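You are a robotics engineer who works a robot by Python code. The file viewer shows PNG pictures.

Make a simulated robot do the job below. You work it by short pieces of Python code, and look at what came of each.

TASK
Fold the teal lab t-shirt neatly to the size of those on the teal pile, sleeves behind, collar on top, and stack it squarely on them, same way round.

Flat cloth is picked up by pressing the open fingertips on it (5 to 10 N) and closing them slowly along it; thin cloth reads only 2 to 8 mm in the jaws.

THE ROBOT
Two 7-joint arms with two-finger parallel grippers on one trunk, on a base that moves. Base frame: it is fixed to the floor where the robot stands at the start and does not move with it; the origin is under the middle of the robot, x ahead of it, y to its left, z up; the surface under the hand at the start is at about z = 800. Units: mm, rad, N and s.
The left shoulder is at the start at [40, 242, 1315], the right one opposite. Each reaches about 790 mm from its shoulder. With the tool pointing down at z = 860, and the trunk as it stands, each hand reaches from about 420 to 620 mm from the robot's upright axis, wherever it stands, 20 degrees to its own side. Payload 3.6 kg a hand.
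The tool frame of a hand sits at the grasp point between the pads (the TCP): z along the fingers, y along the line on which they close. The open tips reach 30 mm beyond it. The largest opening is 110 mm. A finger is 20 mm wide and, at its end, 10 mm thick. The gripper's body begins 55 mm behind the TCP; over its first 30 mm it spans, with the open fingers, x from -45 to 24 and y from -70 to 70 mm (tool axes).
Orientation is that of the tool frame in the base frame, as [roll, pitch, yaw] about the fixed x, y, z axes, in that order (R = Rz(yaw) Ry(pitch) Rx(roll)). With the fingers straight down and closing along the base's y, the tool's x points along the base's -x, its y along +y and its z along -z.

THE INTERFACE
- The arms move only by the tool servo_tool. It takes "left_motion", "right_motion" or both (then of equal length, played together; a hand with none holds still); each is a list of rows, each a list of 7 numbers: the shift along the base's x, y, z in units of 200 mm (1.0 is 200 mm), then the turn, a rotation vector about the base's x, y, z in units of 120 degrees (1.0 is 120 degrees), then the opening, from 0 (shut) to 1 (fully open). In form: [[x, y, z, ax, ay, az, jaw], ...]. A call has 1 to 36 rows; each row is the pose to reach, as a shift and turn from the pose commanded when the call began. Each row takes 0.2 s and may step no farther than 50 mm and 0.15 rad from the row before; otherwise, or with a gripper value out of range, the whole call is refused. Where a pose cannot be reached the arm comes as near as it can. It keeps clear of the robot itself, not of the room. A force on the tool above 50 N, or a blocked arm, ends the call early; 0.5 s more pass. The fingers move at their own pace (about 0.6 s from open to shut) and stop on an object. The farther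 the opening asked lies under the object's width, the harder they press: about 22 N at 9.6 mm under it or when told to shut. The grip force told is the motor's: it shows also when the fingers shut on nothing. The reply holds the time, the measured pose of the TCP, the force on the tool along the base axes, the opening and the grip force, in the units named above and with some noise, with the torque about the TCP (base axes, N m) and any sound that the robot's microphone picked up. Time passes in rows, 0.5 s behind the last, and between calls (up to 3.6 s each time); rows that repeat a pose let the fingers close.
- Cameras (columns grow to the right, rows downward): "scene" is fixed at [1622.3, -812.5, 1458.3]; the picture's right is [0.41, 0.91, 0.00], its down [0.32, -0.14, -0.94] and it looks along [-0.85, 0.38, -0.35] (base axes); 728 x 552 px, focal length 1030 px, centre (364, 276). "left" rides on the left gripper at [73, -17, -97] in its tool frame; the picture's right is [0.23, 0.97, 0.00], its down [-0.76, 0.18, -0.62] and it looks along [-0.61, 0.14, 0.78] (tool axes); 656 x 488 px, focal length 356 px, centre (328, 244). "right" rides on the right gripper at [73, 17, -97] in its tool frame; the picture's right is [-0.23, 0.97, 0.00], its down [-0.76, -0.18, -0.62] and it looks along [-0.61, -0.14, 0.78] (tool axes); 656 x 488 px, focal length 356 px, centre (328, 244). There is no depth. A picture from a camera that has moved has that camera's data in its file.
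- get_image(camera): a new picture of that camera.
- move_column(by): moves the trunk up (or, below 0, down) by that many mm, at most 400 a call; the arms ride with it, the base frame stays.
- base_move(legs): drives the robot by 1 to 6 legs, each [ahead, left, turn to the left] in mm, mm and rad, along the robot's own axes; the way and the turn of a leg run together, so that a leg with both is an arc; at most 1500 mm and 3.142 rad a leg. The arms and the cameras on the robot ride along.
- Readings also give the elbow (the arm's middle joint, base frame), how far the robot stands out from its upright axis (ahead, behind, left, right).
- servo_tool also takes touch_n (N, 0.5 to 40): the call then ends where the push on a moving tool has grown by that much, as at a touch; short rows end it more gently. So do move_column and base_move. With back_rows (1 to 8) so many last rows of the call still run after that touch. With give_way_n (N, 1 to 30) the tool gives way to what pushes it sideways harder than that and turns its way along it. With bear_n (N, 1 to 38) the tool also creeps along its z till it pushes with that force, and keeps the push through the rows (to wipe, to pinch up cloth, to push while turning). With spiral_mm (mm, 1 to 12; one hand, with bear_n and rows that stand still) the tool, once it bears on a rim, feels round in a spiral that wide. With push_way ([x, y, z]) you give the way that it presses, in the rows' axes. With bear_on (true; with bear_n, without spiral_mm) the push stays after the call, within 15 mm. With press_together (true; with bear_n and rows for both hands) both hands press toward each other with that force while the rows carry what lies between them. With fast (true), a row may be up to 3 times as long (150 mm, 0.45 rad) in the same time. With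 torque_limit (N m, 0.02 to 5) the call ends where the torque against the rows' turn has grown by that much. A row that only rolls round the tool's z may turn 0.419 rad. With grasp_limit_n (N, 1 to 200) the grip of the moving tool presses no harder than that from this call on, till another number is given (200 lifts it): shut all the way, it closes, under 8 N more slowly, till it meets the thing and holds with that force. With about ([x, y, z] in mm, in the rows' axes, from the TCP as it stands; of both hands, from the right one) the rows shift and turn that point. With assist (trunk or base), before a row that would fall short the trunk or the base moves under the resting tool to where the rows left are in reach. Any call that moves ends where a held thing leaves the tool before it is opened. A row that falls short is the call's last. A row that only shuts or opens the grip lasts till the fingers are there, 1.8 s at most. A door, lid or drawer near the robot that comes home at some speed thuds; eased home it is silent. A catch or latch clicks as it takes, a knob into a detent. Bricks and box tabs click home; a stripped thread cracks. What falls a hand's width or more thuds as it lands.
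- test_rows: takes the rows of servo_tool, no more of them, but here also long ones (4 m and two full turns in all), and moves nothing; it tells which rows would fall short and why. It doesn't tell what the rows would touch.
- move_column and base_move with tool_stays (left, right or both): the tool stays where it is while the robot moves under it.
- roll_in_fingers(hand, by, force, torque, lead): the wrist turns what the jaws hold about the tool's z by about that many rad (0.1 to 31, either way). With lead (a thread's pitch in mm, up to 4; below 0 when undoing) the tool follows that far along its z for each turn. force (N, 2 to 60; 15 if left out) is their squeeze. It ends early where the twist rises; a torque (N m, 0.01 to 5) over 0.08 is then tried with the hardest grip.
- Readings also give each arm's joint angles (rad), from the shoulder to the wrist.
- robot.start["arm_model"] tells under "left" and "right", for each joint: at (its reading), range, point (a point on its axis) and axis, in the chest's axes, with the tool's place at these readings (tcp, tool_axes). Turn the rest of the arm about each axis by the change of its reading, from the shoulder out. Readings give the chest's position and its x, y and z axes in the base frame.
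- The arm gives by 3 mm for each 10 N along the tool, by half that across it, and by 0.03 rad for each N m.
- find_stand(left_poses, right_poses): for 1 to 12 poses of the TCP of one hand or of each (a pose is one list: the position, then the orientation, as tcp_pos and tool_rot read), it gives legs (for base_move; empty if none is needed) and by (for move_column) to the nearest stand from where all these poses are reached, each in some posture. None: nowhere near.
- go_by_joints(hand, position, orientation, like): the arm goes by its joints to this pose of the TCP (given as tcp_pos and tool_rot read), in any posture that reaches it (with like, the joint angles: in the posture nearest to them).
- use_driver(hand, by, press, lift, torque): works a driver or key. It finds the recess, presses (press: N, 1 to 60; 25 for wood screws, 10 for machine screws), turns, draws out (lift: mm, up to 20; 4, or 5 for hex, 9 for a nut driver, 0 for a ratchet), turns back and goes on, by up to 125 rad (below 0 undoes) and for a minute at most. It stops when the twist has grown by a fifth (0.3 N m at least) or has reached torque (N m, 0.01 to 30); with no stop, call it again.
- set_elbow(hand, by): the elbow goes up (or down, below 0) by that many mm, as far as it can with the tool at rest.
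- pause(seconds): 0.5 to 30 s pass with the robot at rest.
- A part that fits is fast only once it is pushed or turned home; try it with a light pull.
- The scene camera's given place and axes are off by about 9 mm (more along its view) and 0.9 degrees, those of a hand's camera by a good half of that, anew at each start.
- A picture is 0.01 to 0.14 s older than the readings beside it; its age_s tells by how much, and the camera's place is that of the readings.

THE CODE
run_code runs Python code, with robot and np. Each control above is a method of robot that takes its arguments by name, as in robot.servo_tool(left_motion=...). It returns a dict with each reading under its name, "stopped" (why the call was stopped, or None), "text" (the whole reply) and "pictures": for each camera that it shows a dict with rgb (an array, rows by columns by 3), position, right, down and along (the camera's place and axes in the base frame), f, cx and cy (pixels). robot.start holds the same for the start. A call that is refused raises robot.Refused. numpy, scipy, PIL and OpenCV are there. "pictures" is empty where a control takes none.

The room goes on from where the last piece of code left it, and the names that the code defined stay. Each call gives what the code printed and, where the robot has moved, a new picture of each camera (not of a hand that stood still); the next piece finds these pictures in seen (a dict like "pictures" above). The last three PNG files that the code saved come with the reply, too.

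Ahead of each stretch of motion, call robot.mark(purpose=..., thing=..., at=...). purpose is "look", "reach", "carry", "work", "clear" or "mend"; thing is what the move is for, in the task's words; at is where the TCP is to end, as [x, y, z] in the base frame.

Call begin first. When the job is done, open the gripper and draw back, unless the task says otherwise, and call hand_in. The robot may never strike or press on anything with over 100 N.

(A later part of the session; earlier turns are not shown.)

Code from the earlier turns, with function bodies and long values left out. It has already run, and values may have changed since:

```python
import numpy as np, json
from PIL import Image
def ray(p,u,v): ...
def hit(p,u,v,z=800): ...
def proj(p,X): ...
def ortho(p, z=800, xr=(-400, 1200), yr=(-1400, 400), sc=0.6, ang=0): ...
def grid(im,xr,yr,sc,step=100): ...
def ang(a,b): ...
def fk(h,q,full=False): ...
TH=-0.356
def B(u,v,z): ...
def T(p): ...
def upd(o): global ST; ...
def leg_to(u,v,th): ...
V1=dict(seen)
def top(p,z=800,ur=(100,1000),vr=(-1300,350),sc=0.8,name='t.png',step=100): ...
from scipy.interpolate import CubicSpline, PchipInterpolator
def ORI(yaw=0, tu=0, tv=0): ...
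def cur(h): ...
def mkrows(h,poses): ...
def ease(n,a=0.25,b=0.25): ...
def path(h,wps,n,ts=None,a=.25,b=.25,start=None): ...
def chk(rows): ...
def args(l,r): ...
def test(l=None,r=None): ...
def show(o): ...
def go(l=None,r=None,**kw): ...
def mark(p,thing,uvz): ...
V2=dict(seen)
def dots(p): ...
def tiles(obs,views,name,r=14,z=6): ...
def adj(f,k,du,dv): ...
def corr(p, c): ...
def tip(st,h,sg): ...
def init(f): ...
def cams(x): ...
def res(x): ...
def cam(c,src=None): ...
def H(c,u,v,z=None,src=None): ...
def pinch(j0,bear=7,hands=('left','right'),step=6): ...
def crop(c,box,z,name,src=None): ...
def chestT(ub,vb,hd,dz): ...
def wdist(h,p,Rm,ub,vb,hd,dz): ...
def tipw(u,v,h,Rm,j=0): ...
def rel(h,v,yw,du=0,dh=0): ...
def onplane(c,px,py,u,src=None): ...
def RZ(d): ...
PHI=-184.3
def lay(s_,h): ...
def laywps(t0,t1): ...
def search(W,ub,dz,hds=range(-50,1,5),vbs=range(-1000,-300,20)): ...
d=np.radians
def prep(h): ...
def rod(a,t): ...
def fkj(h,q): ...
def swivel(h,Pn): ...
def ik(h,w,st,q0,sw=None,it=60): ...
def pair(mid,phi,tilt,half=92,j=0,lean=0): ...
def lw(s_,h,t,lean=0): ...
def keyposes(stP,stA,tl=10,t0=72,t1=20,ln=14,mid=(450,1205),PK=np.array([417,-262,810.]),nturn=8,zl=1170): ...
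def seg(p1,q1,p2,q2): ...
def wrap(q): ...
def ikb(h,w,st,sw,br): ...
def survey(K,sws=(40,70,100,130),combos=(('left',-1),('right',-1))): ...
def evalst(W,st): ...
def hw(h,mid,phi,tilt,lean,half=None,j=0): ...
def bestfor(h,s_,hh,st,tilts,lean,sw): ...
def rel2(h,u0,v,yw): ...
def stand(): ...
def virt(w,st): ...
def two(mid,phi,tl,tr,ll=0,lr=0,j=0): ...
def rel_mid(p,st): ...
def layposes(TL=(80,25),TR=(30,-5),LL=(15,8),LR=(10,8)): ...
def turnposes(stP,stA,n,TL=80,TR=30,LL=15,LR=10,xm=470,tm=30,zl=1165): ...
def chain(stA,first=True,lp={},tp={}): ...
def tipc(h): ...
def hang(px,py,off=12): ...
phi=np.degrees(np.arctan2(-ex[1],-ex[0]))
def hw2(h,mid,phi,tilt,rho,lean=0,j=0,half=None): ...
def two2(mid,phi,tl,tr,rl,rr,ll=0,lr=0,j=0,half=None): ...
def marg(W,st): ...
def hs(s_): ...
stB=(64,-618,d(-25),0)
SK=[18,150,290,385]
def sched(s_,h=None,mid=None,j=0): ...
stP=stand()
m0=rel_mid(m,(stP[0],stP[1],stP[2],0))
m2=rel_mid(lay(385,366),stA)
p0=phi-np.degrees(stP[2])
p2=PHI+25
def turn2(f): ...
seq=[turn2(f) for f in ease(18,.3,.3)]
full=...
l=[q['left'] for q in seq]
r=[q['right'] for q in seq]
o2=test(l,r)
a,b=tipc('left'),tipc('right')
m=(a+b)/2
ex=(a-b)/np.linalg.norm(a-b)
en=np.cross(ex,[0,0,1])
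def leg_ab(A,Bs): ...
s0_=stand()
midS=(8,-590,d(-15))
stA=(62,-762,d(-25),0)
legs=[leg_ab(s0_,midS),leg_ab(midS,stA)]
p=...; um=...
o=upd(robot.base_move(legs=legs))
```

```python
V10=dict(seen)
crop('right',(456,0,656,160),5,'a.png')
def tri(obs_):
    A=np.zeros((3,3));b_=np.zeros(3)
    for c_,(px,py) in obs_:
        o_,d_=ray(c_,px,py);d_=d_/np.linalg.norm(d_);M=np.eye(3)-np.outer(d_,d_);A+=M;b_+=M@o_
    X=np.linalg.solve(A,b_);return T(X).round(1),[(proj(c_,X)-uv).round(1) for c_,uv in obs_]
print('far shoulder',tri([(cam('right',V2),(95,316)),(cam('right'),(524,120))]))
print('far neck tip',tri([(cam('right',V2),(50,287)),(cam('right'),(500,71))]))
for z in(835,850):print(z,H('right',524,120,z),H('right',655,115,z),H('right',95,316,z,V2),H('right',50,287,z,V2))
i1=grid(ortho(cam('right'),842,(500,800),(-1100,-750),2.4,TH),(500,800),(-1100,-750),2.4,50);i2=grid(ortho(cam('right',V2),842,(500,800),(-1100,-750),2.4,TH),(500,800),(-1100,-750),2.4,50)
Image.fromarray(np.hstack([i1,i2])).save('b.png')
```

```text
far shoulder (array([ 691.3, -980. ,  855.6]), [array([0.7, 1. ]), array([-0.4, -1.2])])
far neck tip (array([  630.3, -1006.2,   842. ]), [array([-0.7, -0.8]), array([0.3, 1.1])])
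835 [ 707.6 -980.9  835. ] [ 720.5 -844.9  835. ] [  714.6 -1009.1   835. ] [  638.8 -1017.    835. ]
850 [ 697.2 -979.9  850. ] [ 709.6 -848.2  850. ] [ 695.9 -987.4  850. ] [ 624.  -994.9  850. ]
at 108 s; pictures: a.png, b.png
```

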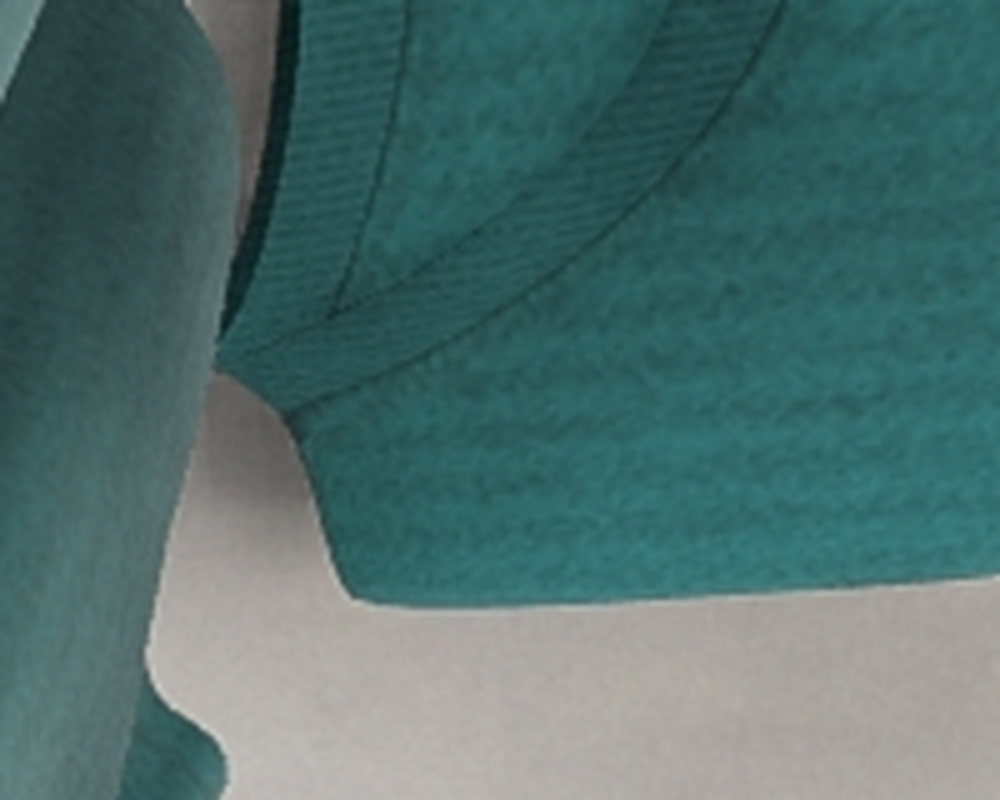

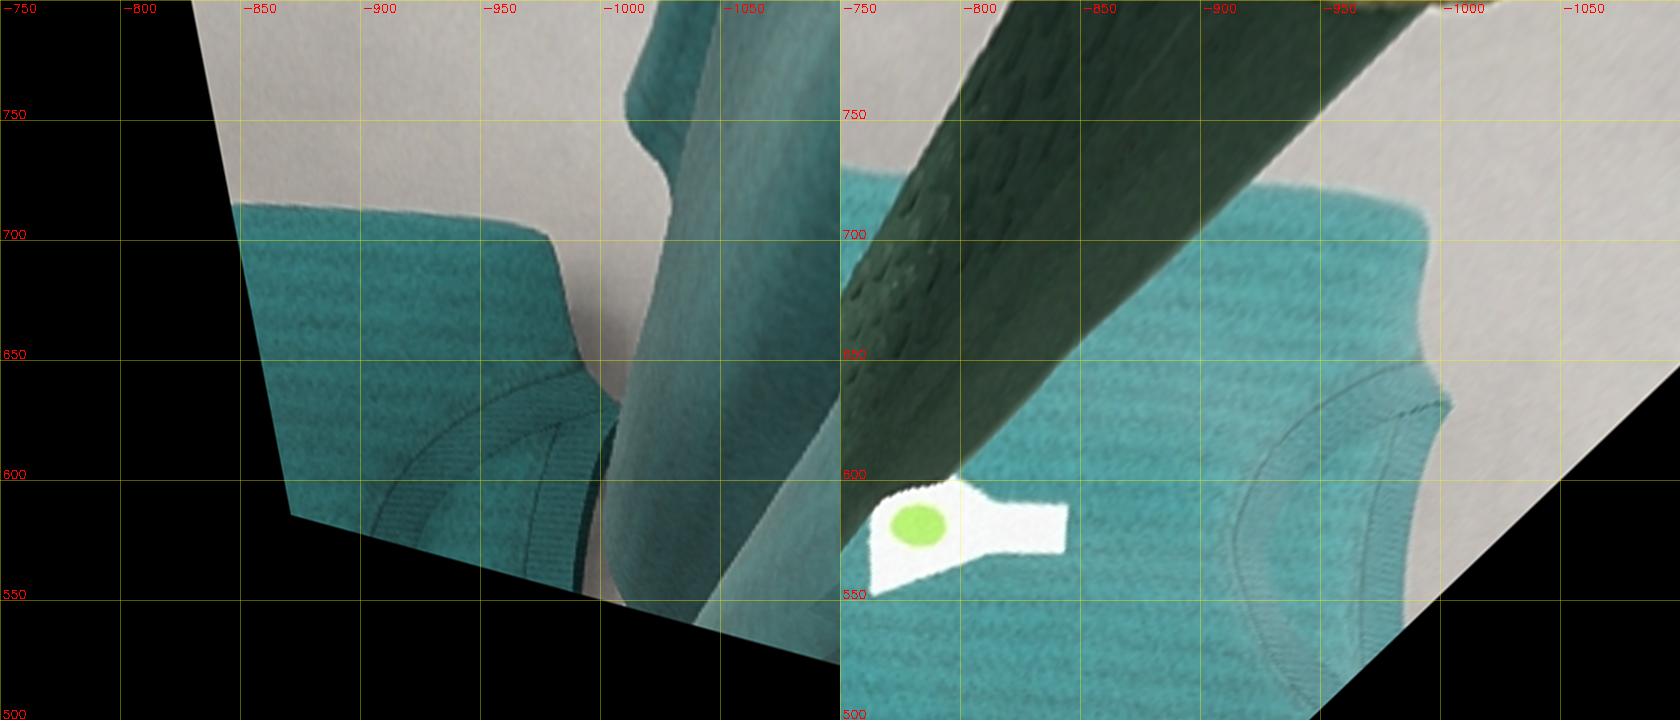

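```python
pc=np.array([586,-645,0.])
PTS=np.array([(385,366),(379,327),(357,296),(312,270),(270,242),(200,183),(150,137)],float)
tt=np.r_[0,np.cumsum(np.linalg.norm(np.diff(PTS,axis=0),axis=1))];fP=PchipInterpolator(tt/tt[-1],PTS)
seq=[sched(*fP(f)) for f in ease(28,.2,.2)]
# blend out the small landing error of the base over the first rows
off={h:cur(h)[0]-sched(385,366)[h][0] for h in('left','right')};print(off)
l=[(q['left'][0]+off['left']*max(0,1-(i+1)/5),q['left'][1],0) for i,q in enumerate(seq)]
r=[(q['right'][0]+off['right']*max(0,1-(i+1)/5),q['right'][1],0) for i,q in enumerate(seq)]
o=test(l,r)
if 'every row' in o['text']:
    mark('carry','teal lab t-shirt',l[-1][0]);o=go(l,r)
```

```text
{'left': array([ 0.83186014, -2.66489652,  0.59715092]), 'right': array([ 0.93760465, -1.47985455,  1.00491638])}
{'left_motion': (np.float64(14.4), np.float64(0.026)), 'right_motion': (np.float64(14.3), np.float64(0.024))}
every row is in reach
stopped: None t 115.8
left uvz [ 671.5 -780.  1009.2] z-axis [-0.08 -0.7  -0.71] x-axis [ 1.   -0.03 -0.09] F [-0.4 -0.  -0.4] open 7.8 grip 14.0 q [0.702, 0.473, -0.274, 1.232, 1.808, -1.751, -2.039] elbow [ 430. -519. 1106.]
right uvz [ 475.3 -786.1 1017.3] z-axis [ 0.14 -0.01 -0.99] x-axis [-0.99  0.08 -0.14] F [-0.  -0.5 -0.5] open 6.8 grip 12.5 q [1.583, -0.276, -1.892, 1.297, 1.883, -1.445, 1.672] elbow [  306. -1020.  1292.]
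chest [  78.8 -769.6 1315.5] [ 0.04  -0.041  0.998] base [  58.3 -761.9    0. ] -0.443
["left joints allow a turn about the tool's z of: [0.873, -5.236]", "right joints allow a turn about the tool's z of: [1.396, -4.712]"]
at 116 s; pictures: scene, right, left
```

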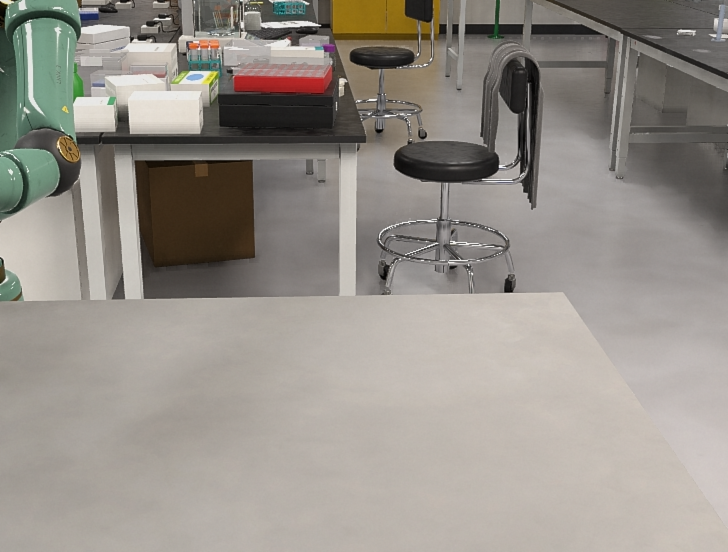

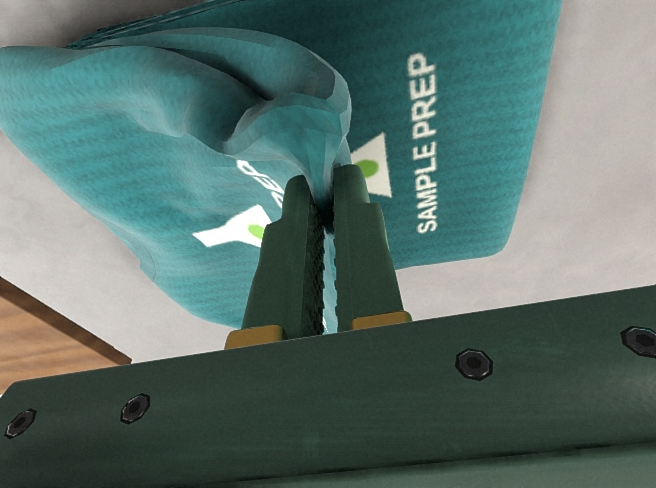

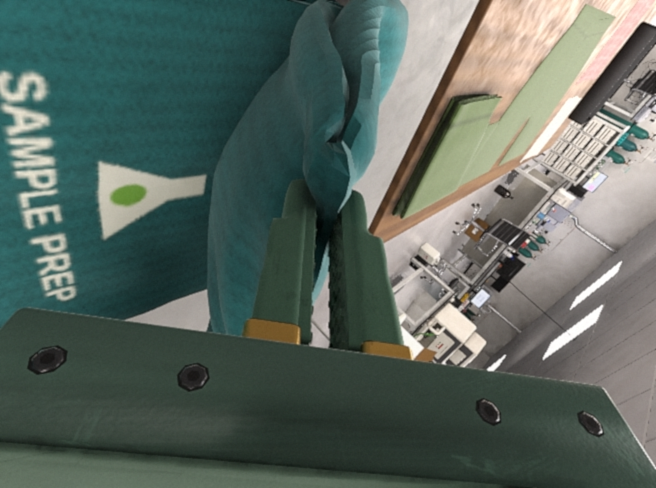

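```python
V11=dict(seen)
ur,vr=(380,800),(-1100,-580)
top(cam('right'),850,ur,vr,2.2,'a.png',50);top(cam('right'),868,ur,vr,2.2,'b.png',50)
crop('right',(0,0,400,340),3,'c.png')
print(dots(seen['right']),dots(seen['left']))
print('pile dot',tri([(cam('right',V2),(190.4,227.5)),(cam('right',V1),(242.6,314.2)),(cam('left'),dots(seen['left'])[0][0])]))
```

```text
[((np.float64(256.6), np.float64(231.0)), np.int32(165))] []
Traceback (most recent call last):
  File "code58", line 7, in <module>
    print('pile dot',tri([(cam('right',V2),(190.4,227.5)),(cam('right',V1),(242.6,314.2)),(cam('left'),dots(seen['left'])[0][0])]))
                                                                                                       ~~~~~~~~~~~~~~~~~~^^^
IndexError: list index out of range
at 116 s; pictures: a.png, b.png, c.png
```

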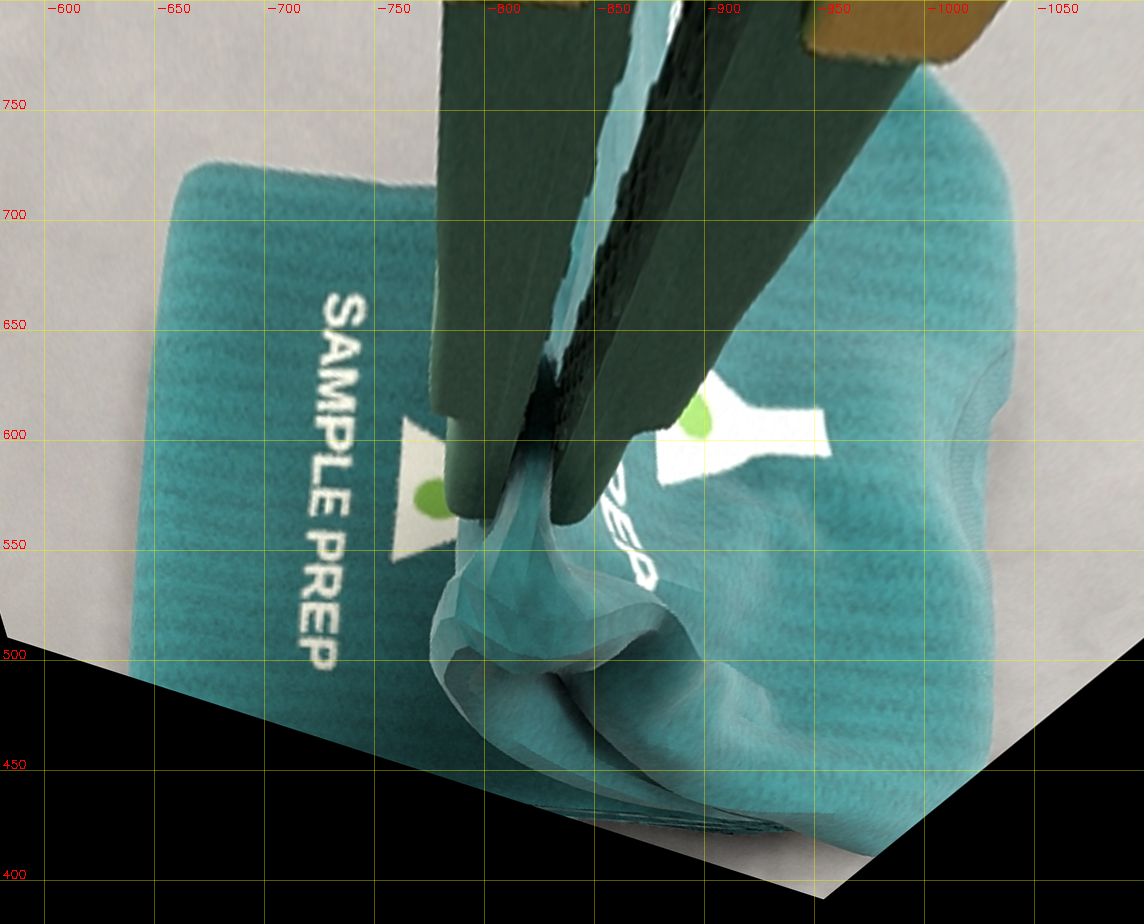

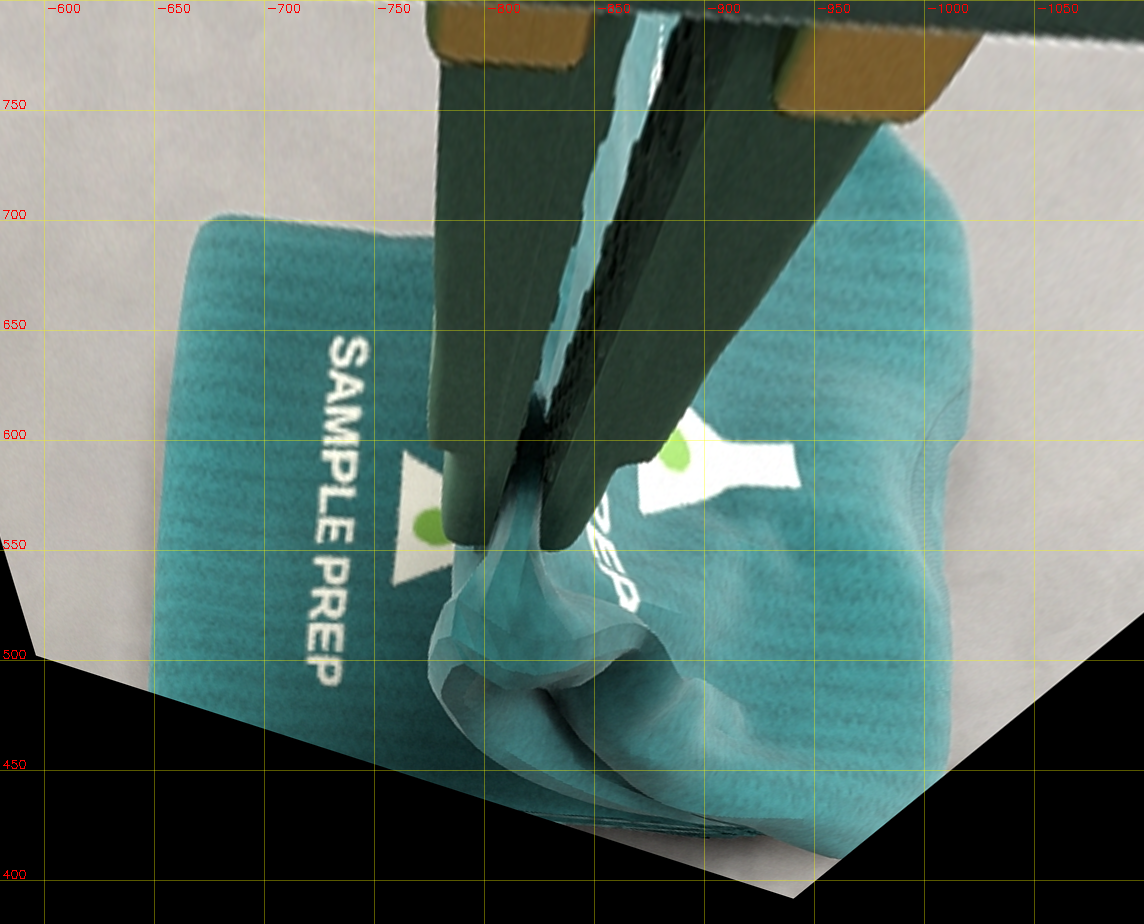

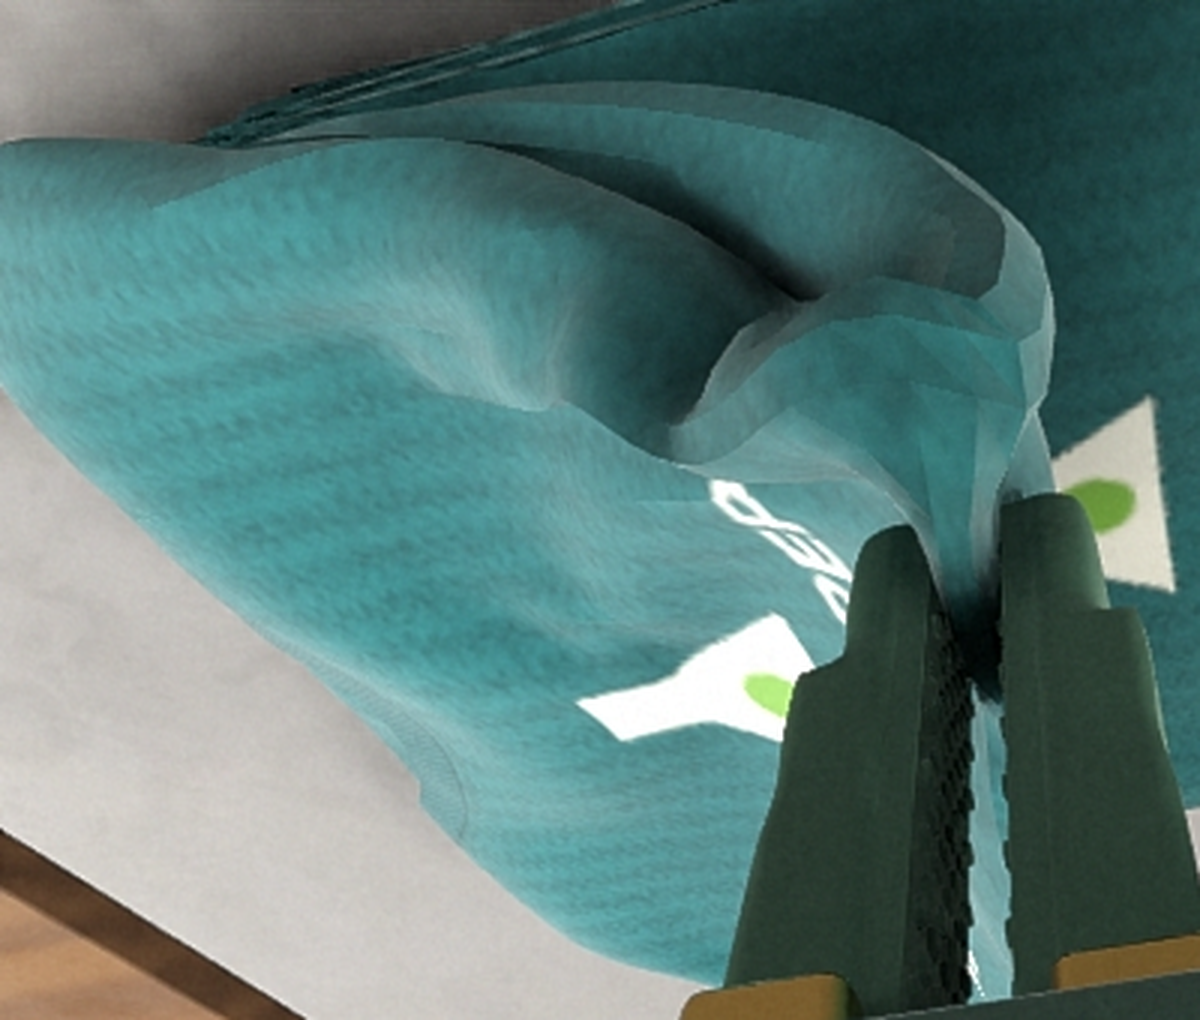

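```python
s0_=stand();lg=leg_ab(s0_,(62,-615,s0_[2]));print(lg)
mark('carry','teal lab t-shirt',cur('left')[0])
o=upd(robot.base_move(legs=[lg],tool_stays='both'));show(o)
```

```text
[-59.59174389725687, 134.2738659505679, 0.0]
stopped: stopped in leg 1: the robot was blocked (no touch is felt but through what it carries); the commanded pose is now the measured one t 120.6
left uvz [ 671.9 -780.4 1009.4] z-axis [-0.08 -0.7  -0.71] x-axis [ 1.   -0.03 -0.09] F [-0.6 -0.  -0.2] open 7.8 grip 13.4 q [0.785, 0.353, -0.339, 1.14, 1.696, -1.679, -2.033] elbow [ 439. -501. 1112.]
right uvz [ 475.9 -786.9 1017.3] z-axis [ 0.14 -0.01 -0.99] x-axis [-0.99  0.07 -0.14] F [-0.3 -0.2 -0.3] open 6.8 grip 12.8 q [1.599, -0.098, -1.895, 1.433, 1.85, -1.421, 1.625] elbow [  298. -1014.  1296.]
chest [  79.7 -708.5 1315.4] [ 0.04  -0.041  0.998] base [  58.9 -698.3    0. ] -0.435
['the trunk leant on something, up to 44 N', 'stops so far: 1', 'stopped in leg 1: the robot was blocked (no touch is felt but through what it carries); the commanded pose is now the measured one']
at 121 s; pictures: scene
```

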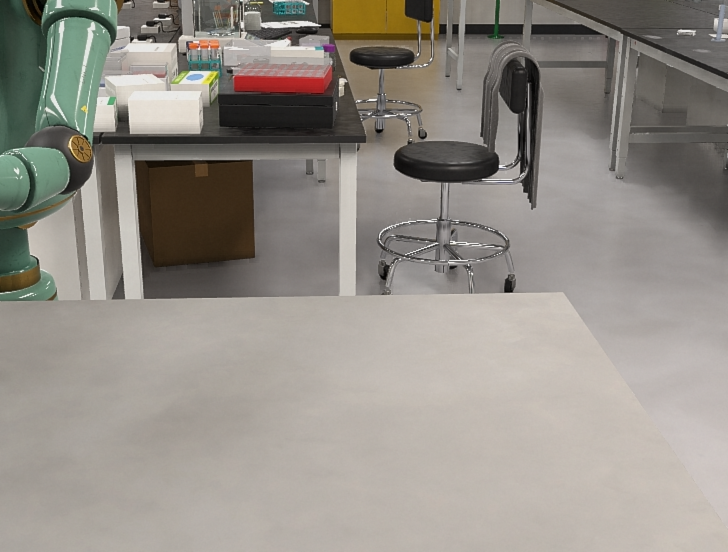

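```python
print(o['text'][-700:])
def sched2(s_,h,tl=28,tr=-5,ll=10,lr=10,j=0):
    f=(150-s_)/130;g=lambda a,b:a+(b-a)*f
    return two2(lay(s_,h),PHI,g(45,tl),g(0,tr),g(8,0),g(8,0),g(4,ll),g(0,lr),j,g(95,95))
s0_=stand()
for stB in((44,-610,s0_[2],0),(44,-630,s0_[2],0),(44,-650,s0_[2],0),(40,-620,s0_[2],0)):
    W=[sched2(150,137),sched2(20,19),two2(lay(-12,30),PHI,22,-12,0,0,10,10,0,95)]
    print(stB[:2],marg(W[:2],stB),marg(W,stB))
    full=[{h:virt(W[0][h],tuple(np.array(s0_)*(1-f)+np.array(stB)*f)) for h in('left','right')} for f in(.5,1)]+[{h:virt(w[h],stB) for h in w} for w in(sched2(110,100),sched2(60,53),W[1],W[2])]
    print('  ',robot.test_rows(**args([q['left'] for q in full],[q['right'] for q in full]))['text'][:300])
```

```text
0.143, 2.71]
right_contact_force: [-0.4, -0.1, -0.3]
right_ft_torque: [-0.05, -0.04, -0.03]
right_opening: 6.8
right_grasp_force: 12.8
right_joint angles: [1.599, -0.098, -1.895, 1.433, 1.85, -1.421, 1.625]
right_elbow: [-74.1, -1054.0, 1296.0]
the trunk leant on something, up to 44 N
trunk travel left (down, up): [-429.0, 334.0]
robot x, y, heading: [-188.2, -675.0, -0.791]
stands out: [650.0, 320.0, 400.0, 300.0]
chest position: [-172.2, -691.9, 1315.4]
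chest axes: [[0.6991, -0.7127, -0.0569], [0.7139, 0.7003, 0.0005], [0.0395, -0.041, 0.9984]]
stops so far: 1
stopped in leg 1: the robot was blocked (no touch is felt but through what it carries); the commanded pose is now the measured one
(44, -610) (np.float64(0.04), 589, 555, np.float64(0.16)) (np.float64(0.04), 589, 555, np.float64(0.15))
   every row is in reach
(44, -630) (np.float64(0.08), 581, 561, np.float64(0.1)) (np.float64(0.08), 581, 561, np.float64(0.08))
   every row is in reach
(44, -650) (np.float64(0.03), 574, 568, np.float64(0.03)) (np.float64(0.02), 574, 568, np.float64(0.02))
   every row is in reach
(40, -620) (np.float64(0.05), 589, 561, np.float64(0.11)) (np.float64(0.05), 589, 561, np.float64(0.1))
   every row is in reach
at 121 s; pictures: scene, right, left
```

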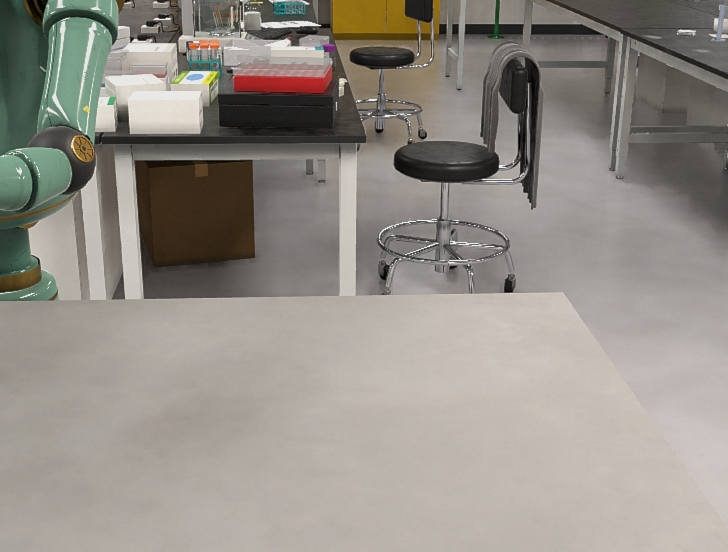

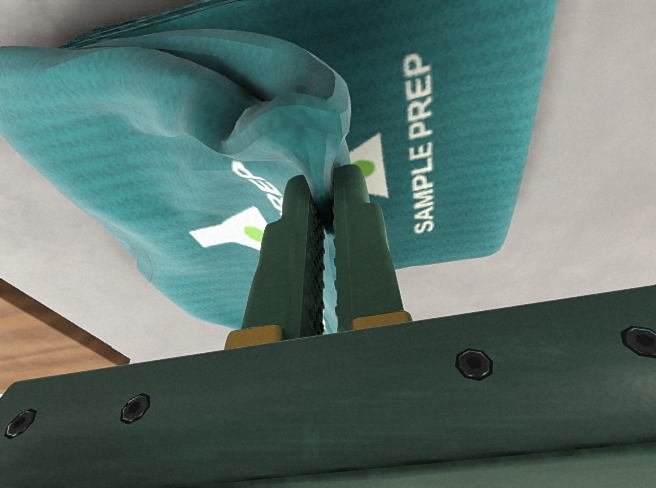

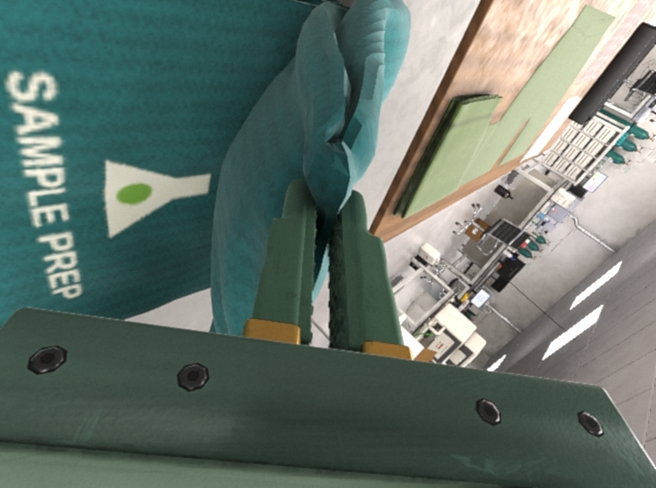

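```python
for stB in((44,-698,d(-15),0),(44,-690,d(-17),0),(44,-680,d(-18),0),(44,-698,d(-12),0)):
  for tl,ll in((28,12),(20,12)):
    W=[sched2(150,137),sched2(20,19,tl,-5,ll,10),two2(lay(-12,30),PHI,tl-6,-12,0,0,ll,10,0,95)]
    print(stB[:3],tl,marg(W[:1],stB),marg(W[1:2],stB),marg(W[2:],stB))
    full=[{h:virt(W[0][h],tuple(np.array(s0_)*(1-f)+np.array(stB)*f)) for h in('left','right')} for f in(.5,1)]+[{h:virt(w[h],stB) for h in w} for w in(sched2(110,100,tl,-5,ll),sched2(60,53,tl,-5,ll),W[1],W[2])]
    print('  ',robot.test_rows(**args([q['left'] for q in full],[q['right'] for q in full]))['text'][:300])
```

```text
(44, -698, np.float64(-0.2617993877991494)) 28 None (np.float64(0.11), 569, 559, np.float64(0.11)) (np.float64(0.1), 559, 559, np.float64(0.1))
   every row is in reach
(44, -698, np.float64(-0.2617993877991494)) 20 None (np.float64(0.11), 567, 559, np.float64(0.11)) (np.float64(0.1), 559, 559, np.float64(0.1))
   every row is in reach
(44, -690, np.float64(-0.29670597283903605)) 28 None (np.float64(0.09), 563, 561, np.float64(0.09)) (np.float64(0.08), 553, 561, np.float64(0.08))
   every row is in reach
(44, -690, np.float64(-0.29670597283903605)) 20 None (np.float64(0.09), 562, 561, np.float64(0.09)) (np.float64(0.08), 553, 561, np.float64(0.08))
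   every row is in reach
(44, -680, np.float64(-0.3141592653589793)) 28 (np.float64(0.03), 592, 479, np.float64(0.52)) (np.float64(0.1), 561, 559, np.float64(0.1)) (np.float64(0.09), 551, 560, np.float64(0.09))
   every row is in reach
(44, -680, np.float64(-0.3141592653589793)) 20 (np.float64(0.03), 592, 479, np.float64(0.52)) (np.float64(0.1), 560, 559, np.float64(0.1)) (np.float64(0.09), 551, 560, np.float64(0.09))
   every row is in reach
(44, -698, np.float64(-0.20943951023931956)) 28 None (np.float64(0.09), 581, 549, np.float64(0.18)) (np.float64(0.14), 571, 550, np.float64(0.17))
   every row is in reach
(44, -698, np.float64(-0.20943951023931956)) 20 None (np.float64(0.1), 579, 549, np.float64(0.18)) (np.float64(0.14), 570, 550, np.float64(0.17))
   every row is in reach
at 121 s; pictures: scene
```

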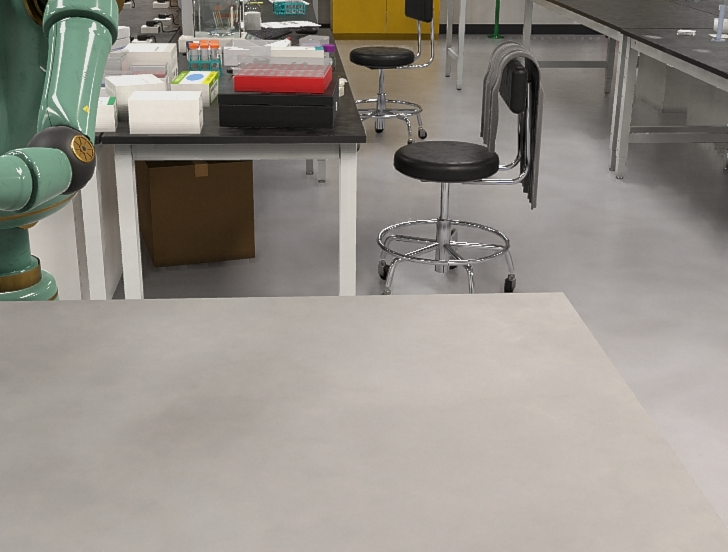

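```python
stB=(45,-684,d(-18.5),0)
print(wdist('left',*cur('left'),*stB))
lg=leg_ab(stand(),stB);print(lg)
mark('mend','teal lab t-shirt',cur('left')[0])
o=upd(robot.base_move(legs=[lg],tool_stays='both'));show(o)
```

```text
587.1435054095671
[-18.16198214750937, 8.135176913663692, 0.11211408838104908]
stopped: None t 123.1
left uvz [ 672.6 -777.5 1008.6] z-axis [-0.09 -0.7  -0.71] x-axis [ 1.   -0.03 -0.09] F [-0.4 -0.3 -0.4] open 7.8 grip 13.6 q [0.993, 0.15, -0.398, 0.761, 1.632, -1.632, -2.215] elbow [ 427. -520. 1152.]
right uvz [ 477.4 -785.2 1016.3] z-axis [ 0.14 -0.02 -0.99] x-axis [-0.99  0.07 -0.14] F [ 0.  -0.4 -0.4] open 6.8 grip 12.5 q [1.618, 0.049, -1.913, 1.508, 1.84, -1.405, 1.656] elbow [  308. -1015.  1301.]
chest [  68.  -690.6 1315.4] [ 0.045 -0.036  0.998] base [  47.6 -684.6    0. ] -0.325
['the trunk leant on something, up to 20 N', 'stops so far: 1']
at 123 s; pictures: scene
```

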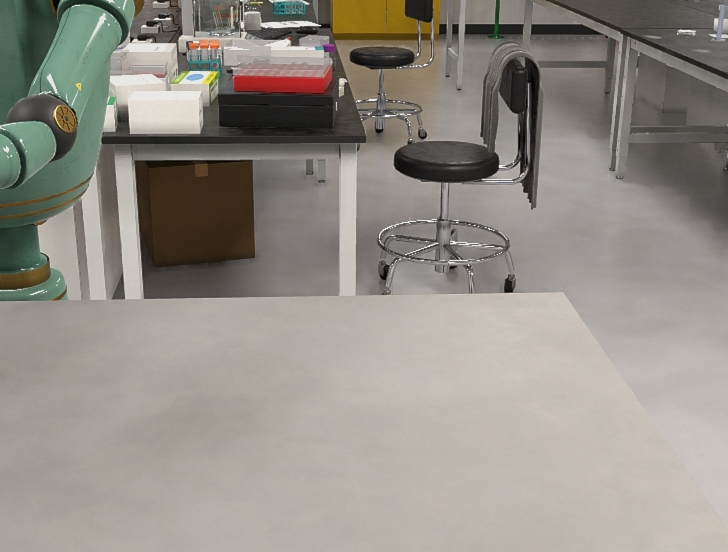

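```python
o=upd(robot.pause(seconds=0.5));show(o)
```

```text
stopped: None t 123.8
left uvz [ 672.6 -777.4 1008.9] z-axis [-0.08 -0.7  -0.71] x-axis [ 1.   -0.03 -0.09] F [-0.4 -0.3 -0.3] open 7.8 grip 13.4 q [0.993, 0.15, -0.398, 0.763, 1.632, -1.632, -2.215] elbow [ 427. -520. 1152.]
right uvz [ 477.3 -785.  1016.4] z-axis [ 0.14 -0.02 -0.99] x-axis [-0.99  0.07 -0.14] F [ 0.  -0.4 -0.5] open 6.8 grip 12.6 q [1.618, 0.049, -1.913, 1.508, 1.84, -1.407, 1.656] elbow [  308. -1014.  1301.]
chest [  67.9 -690.5 1315.4] [ 0.045 -0.036  0.998] base [  47.6 -684.6    0. ] -0.325
['stops so far: 1']
at 124 s; pictures: scene
```

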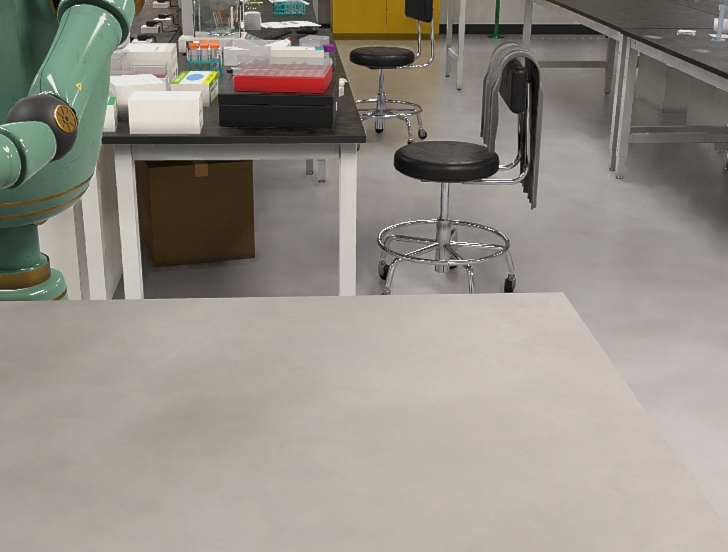

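```python
PTS=np.array([(150,137),(108,97),(66,56),(38,32),(20,23)],float)
tt=np.r_[0,np.cumsum(np.linalg.norm(np.diff(PTS,axis=0),axis=1))];fP=PchipInterpolator(tt/tt[-1],PTS)
seq=[sched2(*fP(f),28,-3,8,6) for f in ease(18,.25,.35)]
off={h:cur(h)[0]-sched2(150,137)[h][0] for h in('left','right')};print(off)
l=[(q['left'][0]+off['left']*max(0,1-(i+1)/5),q['left'][1],0) for i,q in enumerate(seq)]
r=[(q['right'][0]+off['right']*max(0,1-(i+1)/5),q['right'][1],0) for i,q in enumerate(seq)]
o=test(l,r)
if 'every row' in o['text']:
    mark('carry','teal lab t-shirt',l[-1][0]);o=go(l,r)
```

```text
{'left': array([0.68317226, 3.24786735, 0.65316667]), 'right': array([ 1.45226666,  2.17896511, -0.30804206])}
{'left_motion': (np.float64(11.8), np.float64(0.025)), 'right_motion': (np.float64(12.3), np.float64(0.007))}
every row is in reach
stopped: None t 128.2
left uvz [ 675.3 -658.3  899.5] z-axis [ 0.11 -0.47 -0.87] x-axis [ 0.99 -0.01  0.13] F [-0.4 -1.1  1.1] open 7.8 grip 14.3 q [0.752, 0.339, -0.457, 0.956, 1.361, -1.442, -2.372] elbow [ 393. -449. 1102.]
right uvz [ 486.4 -660.   904.1] z-axis [ 0.12  0.04 -0.99] x-axis [-0.99  0.08 -0.11] F [-0.4 -2.7  3.7] open 7.3 grip 13.6 q [1.26, -0.377, -1.934, 0.867, 1.714, -1.286, 1.477] elbow [ 297. -876. 1204.]
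chest [  67.4 -690.8 1315.2] [ 0.044 -0.036  0.998] base [  47.6 -684.6    0. ] -0.325
["left joints allow a turn about the tool's z of: [0.524, -5.76]", "right joints allow a turn about the tool's z of: [1.571, -4.363]", 'stops so far: 1']
at 128 s; pictures: scene, right, left
```

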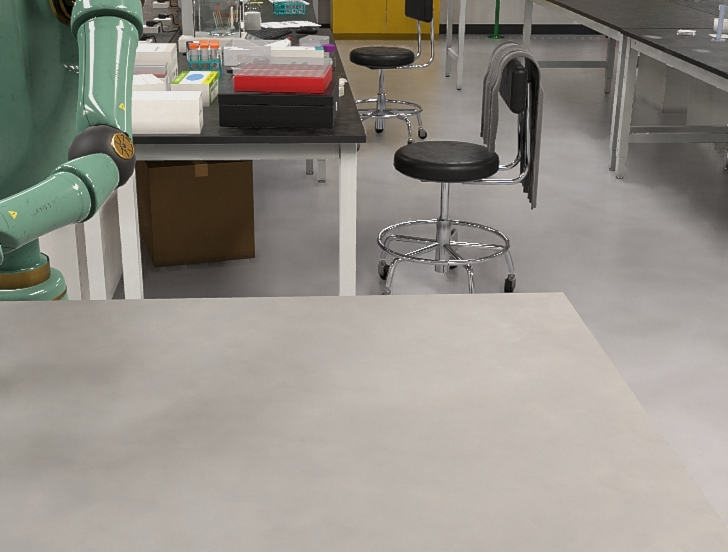

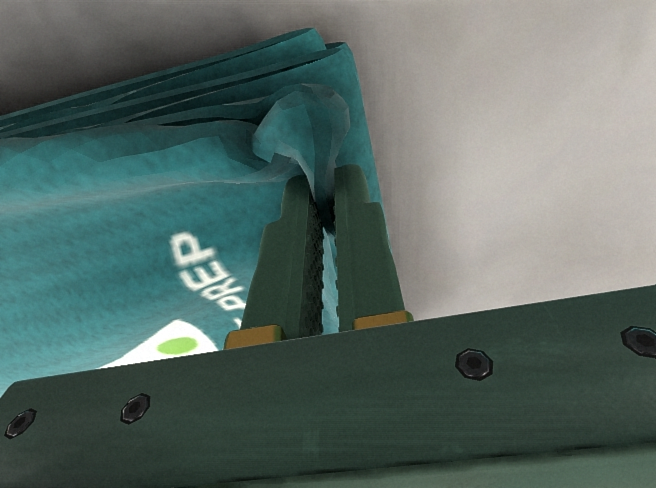

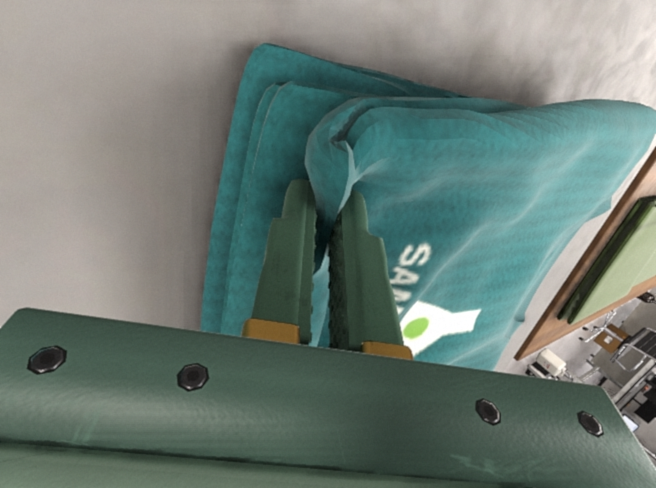

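```python
V12=dict(seen)
print(dots(seen['right']),dots(seen['left']))
print('my dot',tri([(cam('right'),(177,346)),(cam('left'),(415,328))]))
print('pile near corner',H('right',345,42,851),'far corner',H('left',276,84,848),'bottom far',H('left',260,44,812))
ur,vr=(380,800),(-1100,-580)
top(cam('right'),860,ur,vr,2.2,'a.png',50);top(cam('left'),865,ur,vr,2.2,'b.png',50)
```

```text
[((np.float64(177.9), np.float64(346.2)), np.int32(537))] [((np.float64(416.0), np.float64(328.2)), np.int32(384))]
my dot (array([ 565.7, -774.5,  872.2]), [array([ 4.1, -5.3]), array([4.9, 1.7])])
pile near corner [ 448.6 -637.9  851. ] far corner [ 718.2 -658.8  848. ] bottom far [ 728.1 -665.1  812. ]
at 128 s; pictures: a.png, b.png
```

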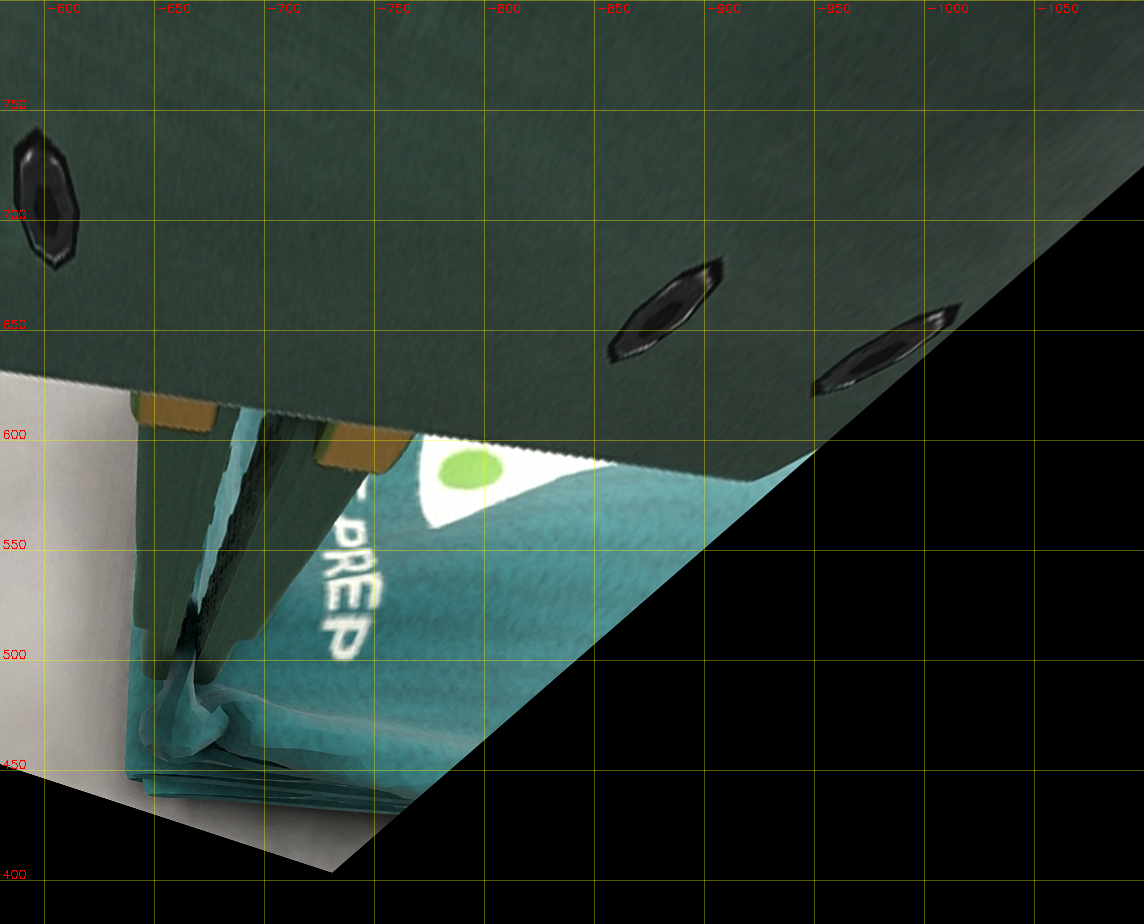

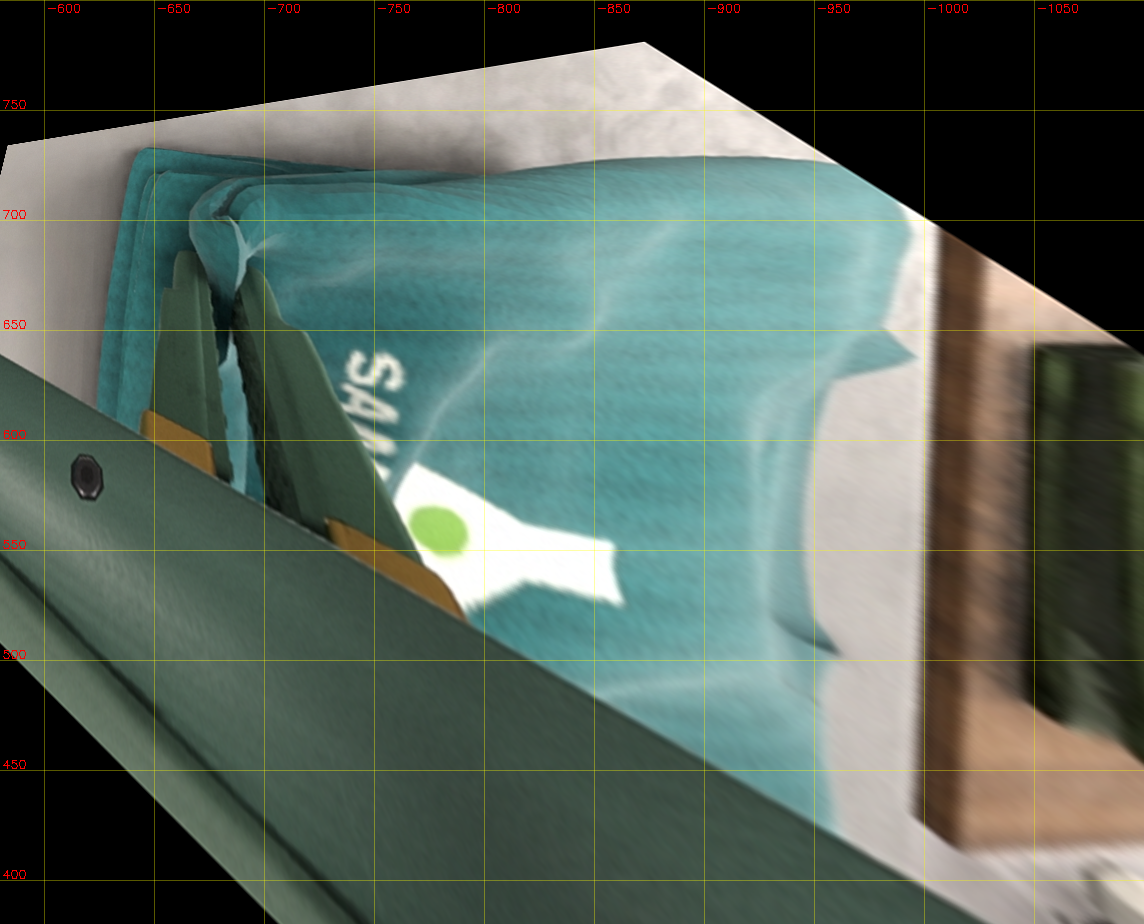

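```python
def fin(s_,h,tl,tr,j): return two2(lay(s_,h),PHI,tl,tr,0,0,8,6,j,95)
A_=[fin(20,24,28,-3,16),fin(19,25,28,-4,26)]
Wp=[fin(-8,31,22,-11,26),fin(-14,55,20,-12,30),fin(10,110,18,-8,55)]
endw={'left':(np.array([640,-740,1060.]),RZ(PHI)@ORI(0,-8,8),110),'right':(np.array([450,-820,1065.]),RZ(PHI)@ORI(180,-4,0),110)}
mv={}
for h in('left','right'):
    mv[h]=[w[h] for w in A_]+path(h,[w[h] for w in Wp]+[endw[h]],17,ts=[0,50,85,150,290],a=.25,b=.25,start=A_[-1][h])
o=test(mv['left'],mv['right'])
if 'every row' in o['text']:
    mark('clear','teal lab t-shirt',endw['left'][0]);o=go(mv['left'],mv['right'])
```

```text
{'left_motion': (np.float64(21.3), np.float64(0.04)), 'right_motion': (np.float64(31.9), np.float64(0.046))}
every row is in reach
stopped: None t 136.5
left uvz [ 641.  -740.  1059.6] z-axis [ 0.13 -0.15 -0.98] x-axis [ 0.99 -0.07  0.14] F [-0.6  0.2  0.2] open 108.4 grip 0.1 q [1.047, 0.248, -0.724, 1.267, 1.51, -2.157, -1.534] elbow [ 438. -500. 1164.]
right uvz [ 449.3 -819.4 1063.6] z-axis [ 0.07  0.   -1.  ] x-axis [-0.99  0.08 -0.07] F [ 0.2 -0.2 -0.1] open 108.7 grip 0.0 q [1.686, 0.204, -1.833, 1.677, 1.986, -1.531, 1.677] elbow [  292. -1060.  1325.]
chest [  67.8 -690.7 1315.3] [ 0.044 -0.036  0.998] base [  47.6 -684.5    0. ] -0.325
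["left joints allow a turn about the tool's z of: [1.396, -5.061]", "right joints allow a turn about the tool's z of: [1.92, -4.887]", 'stops so far: 1']
at 136 s; pictures: scene, right, left
```

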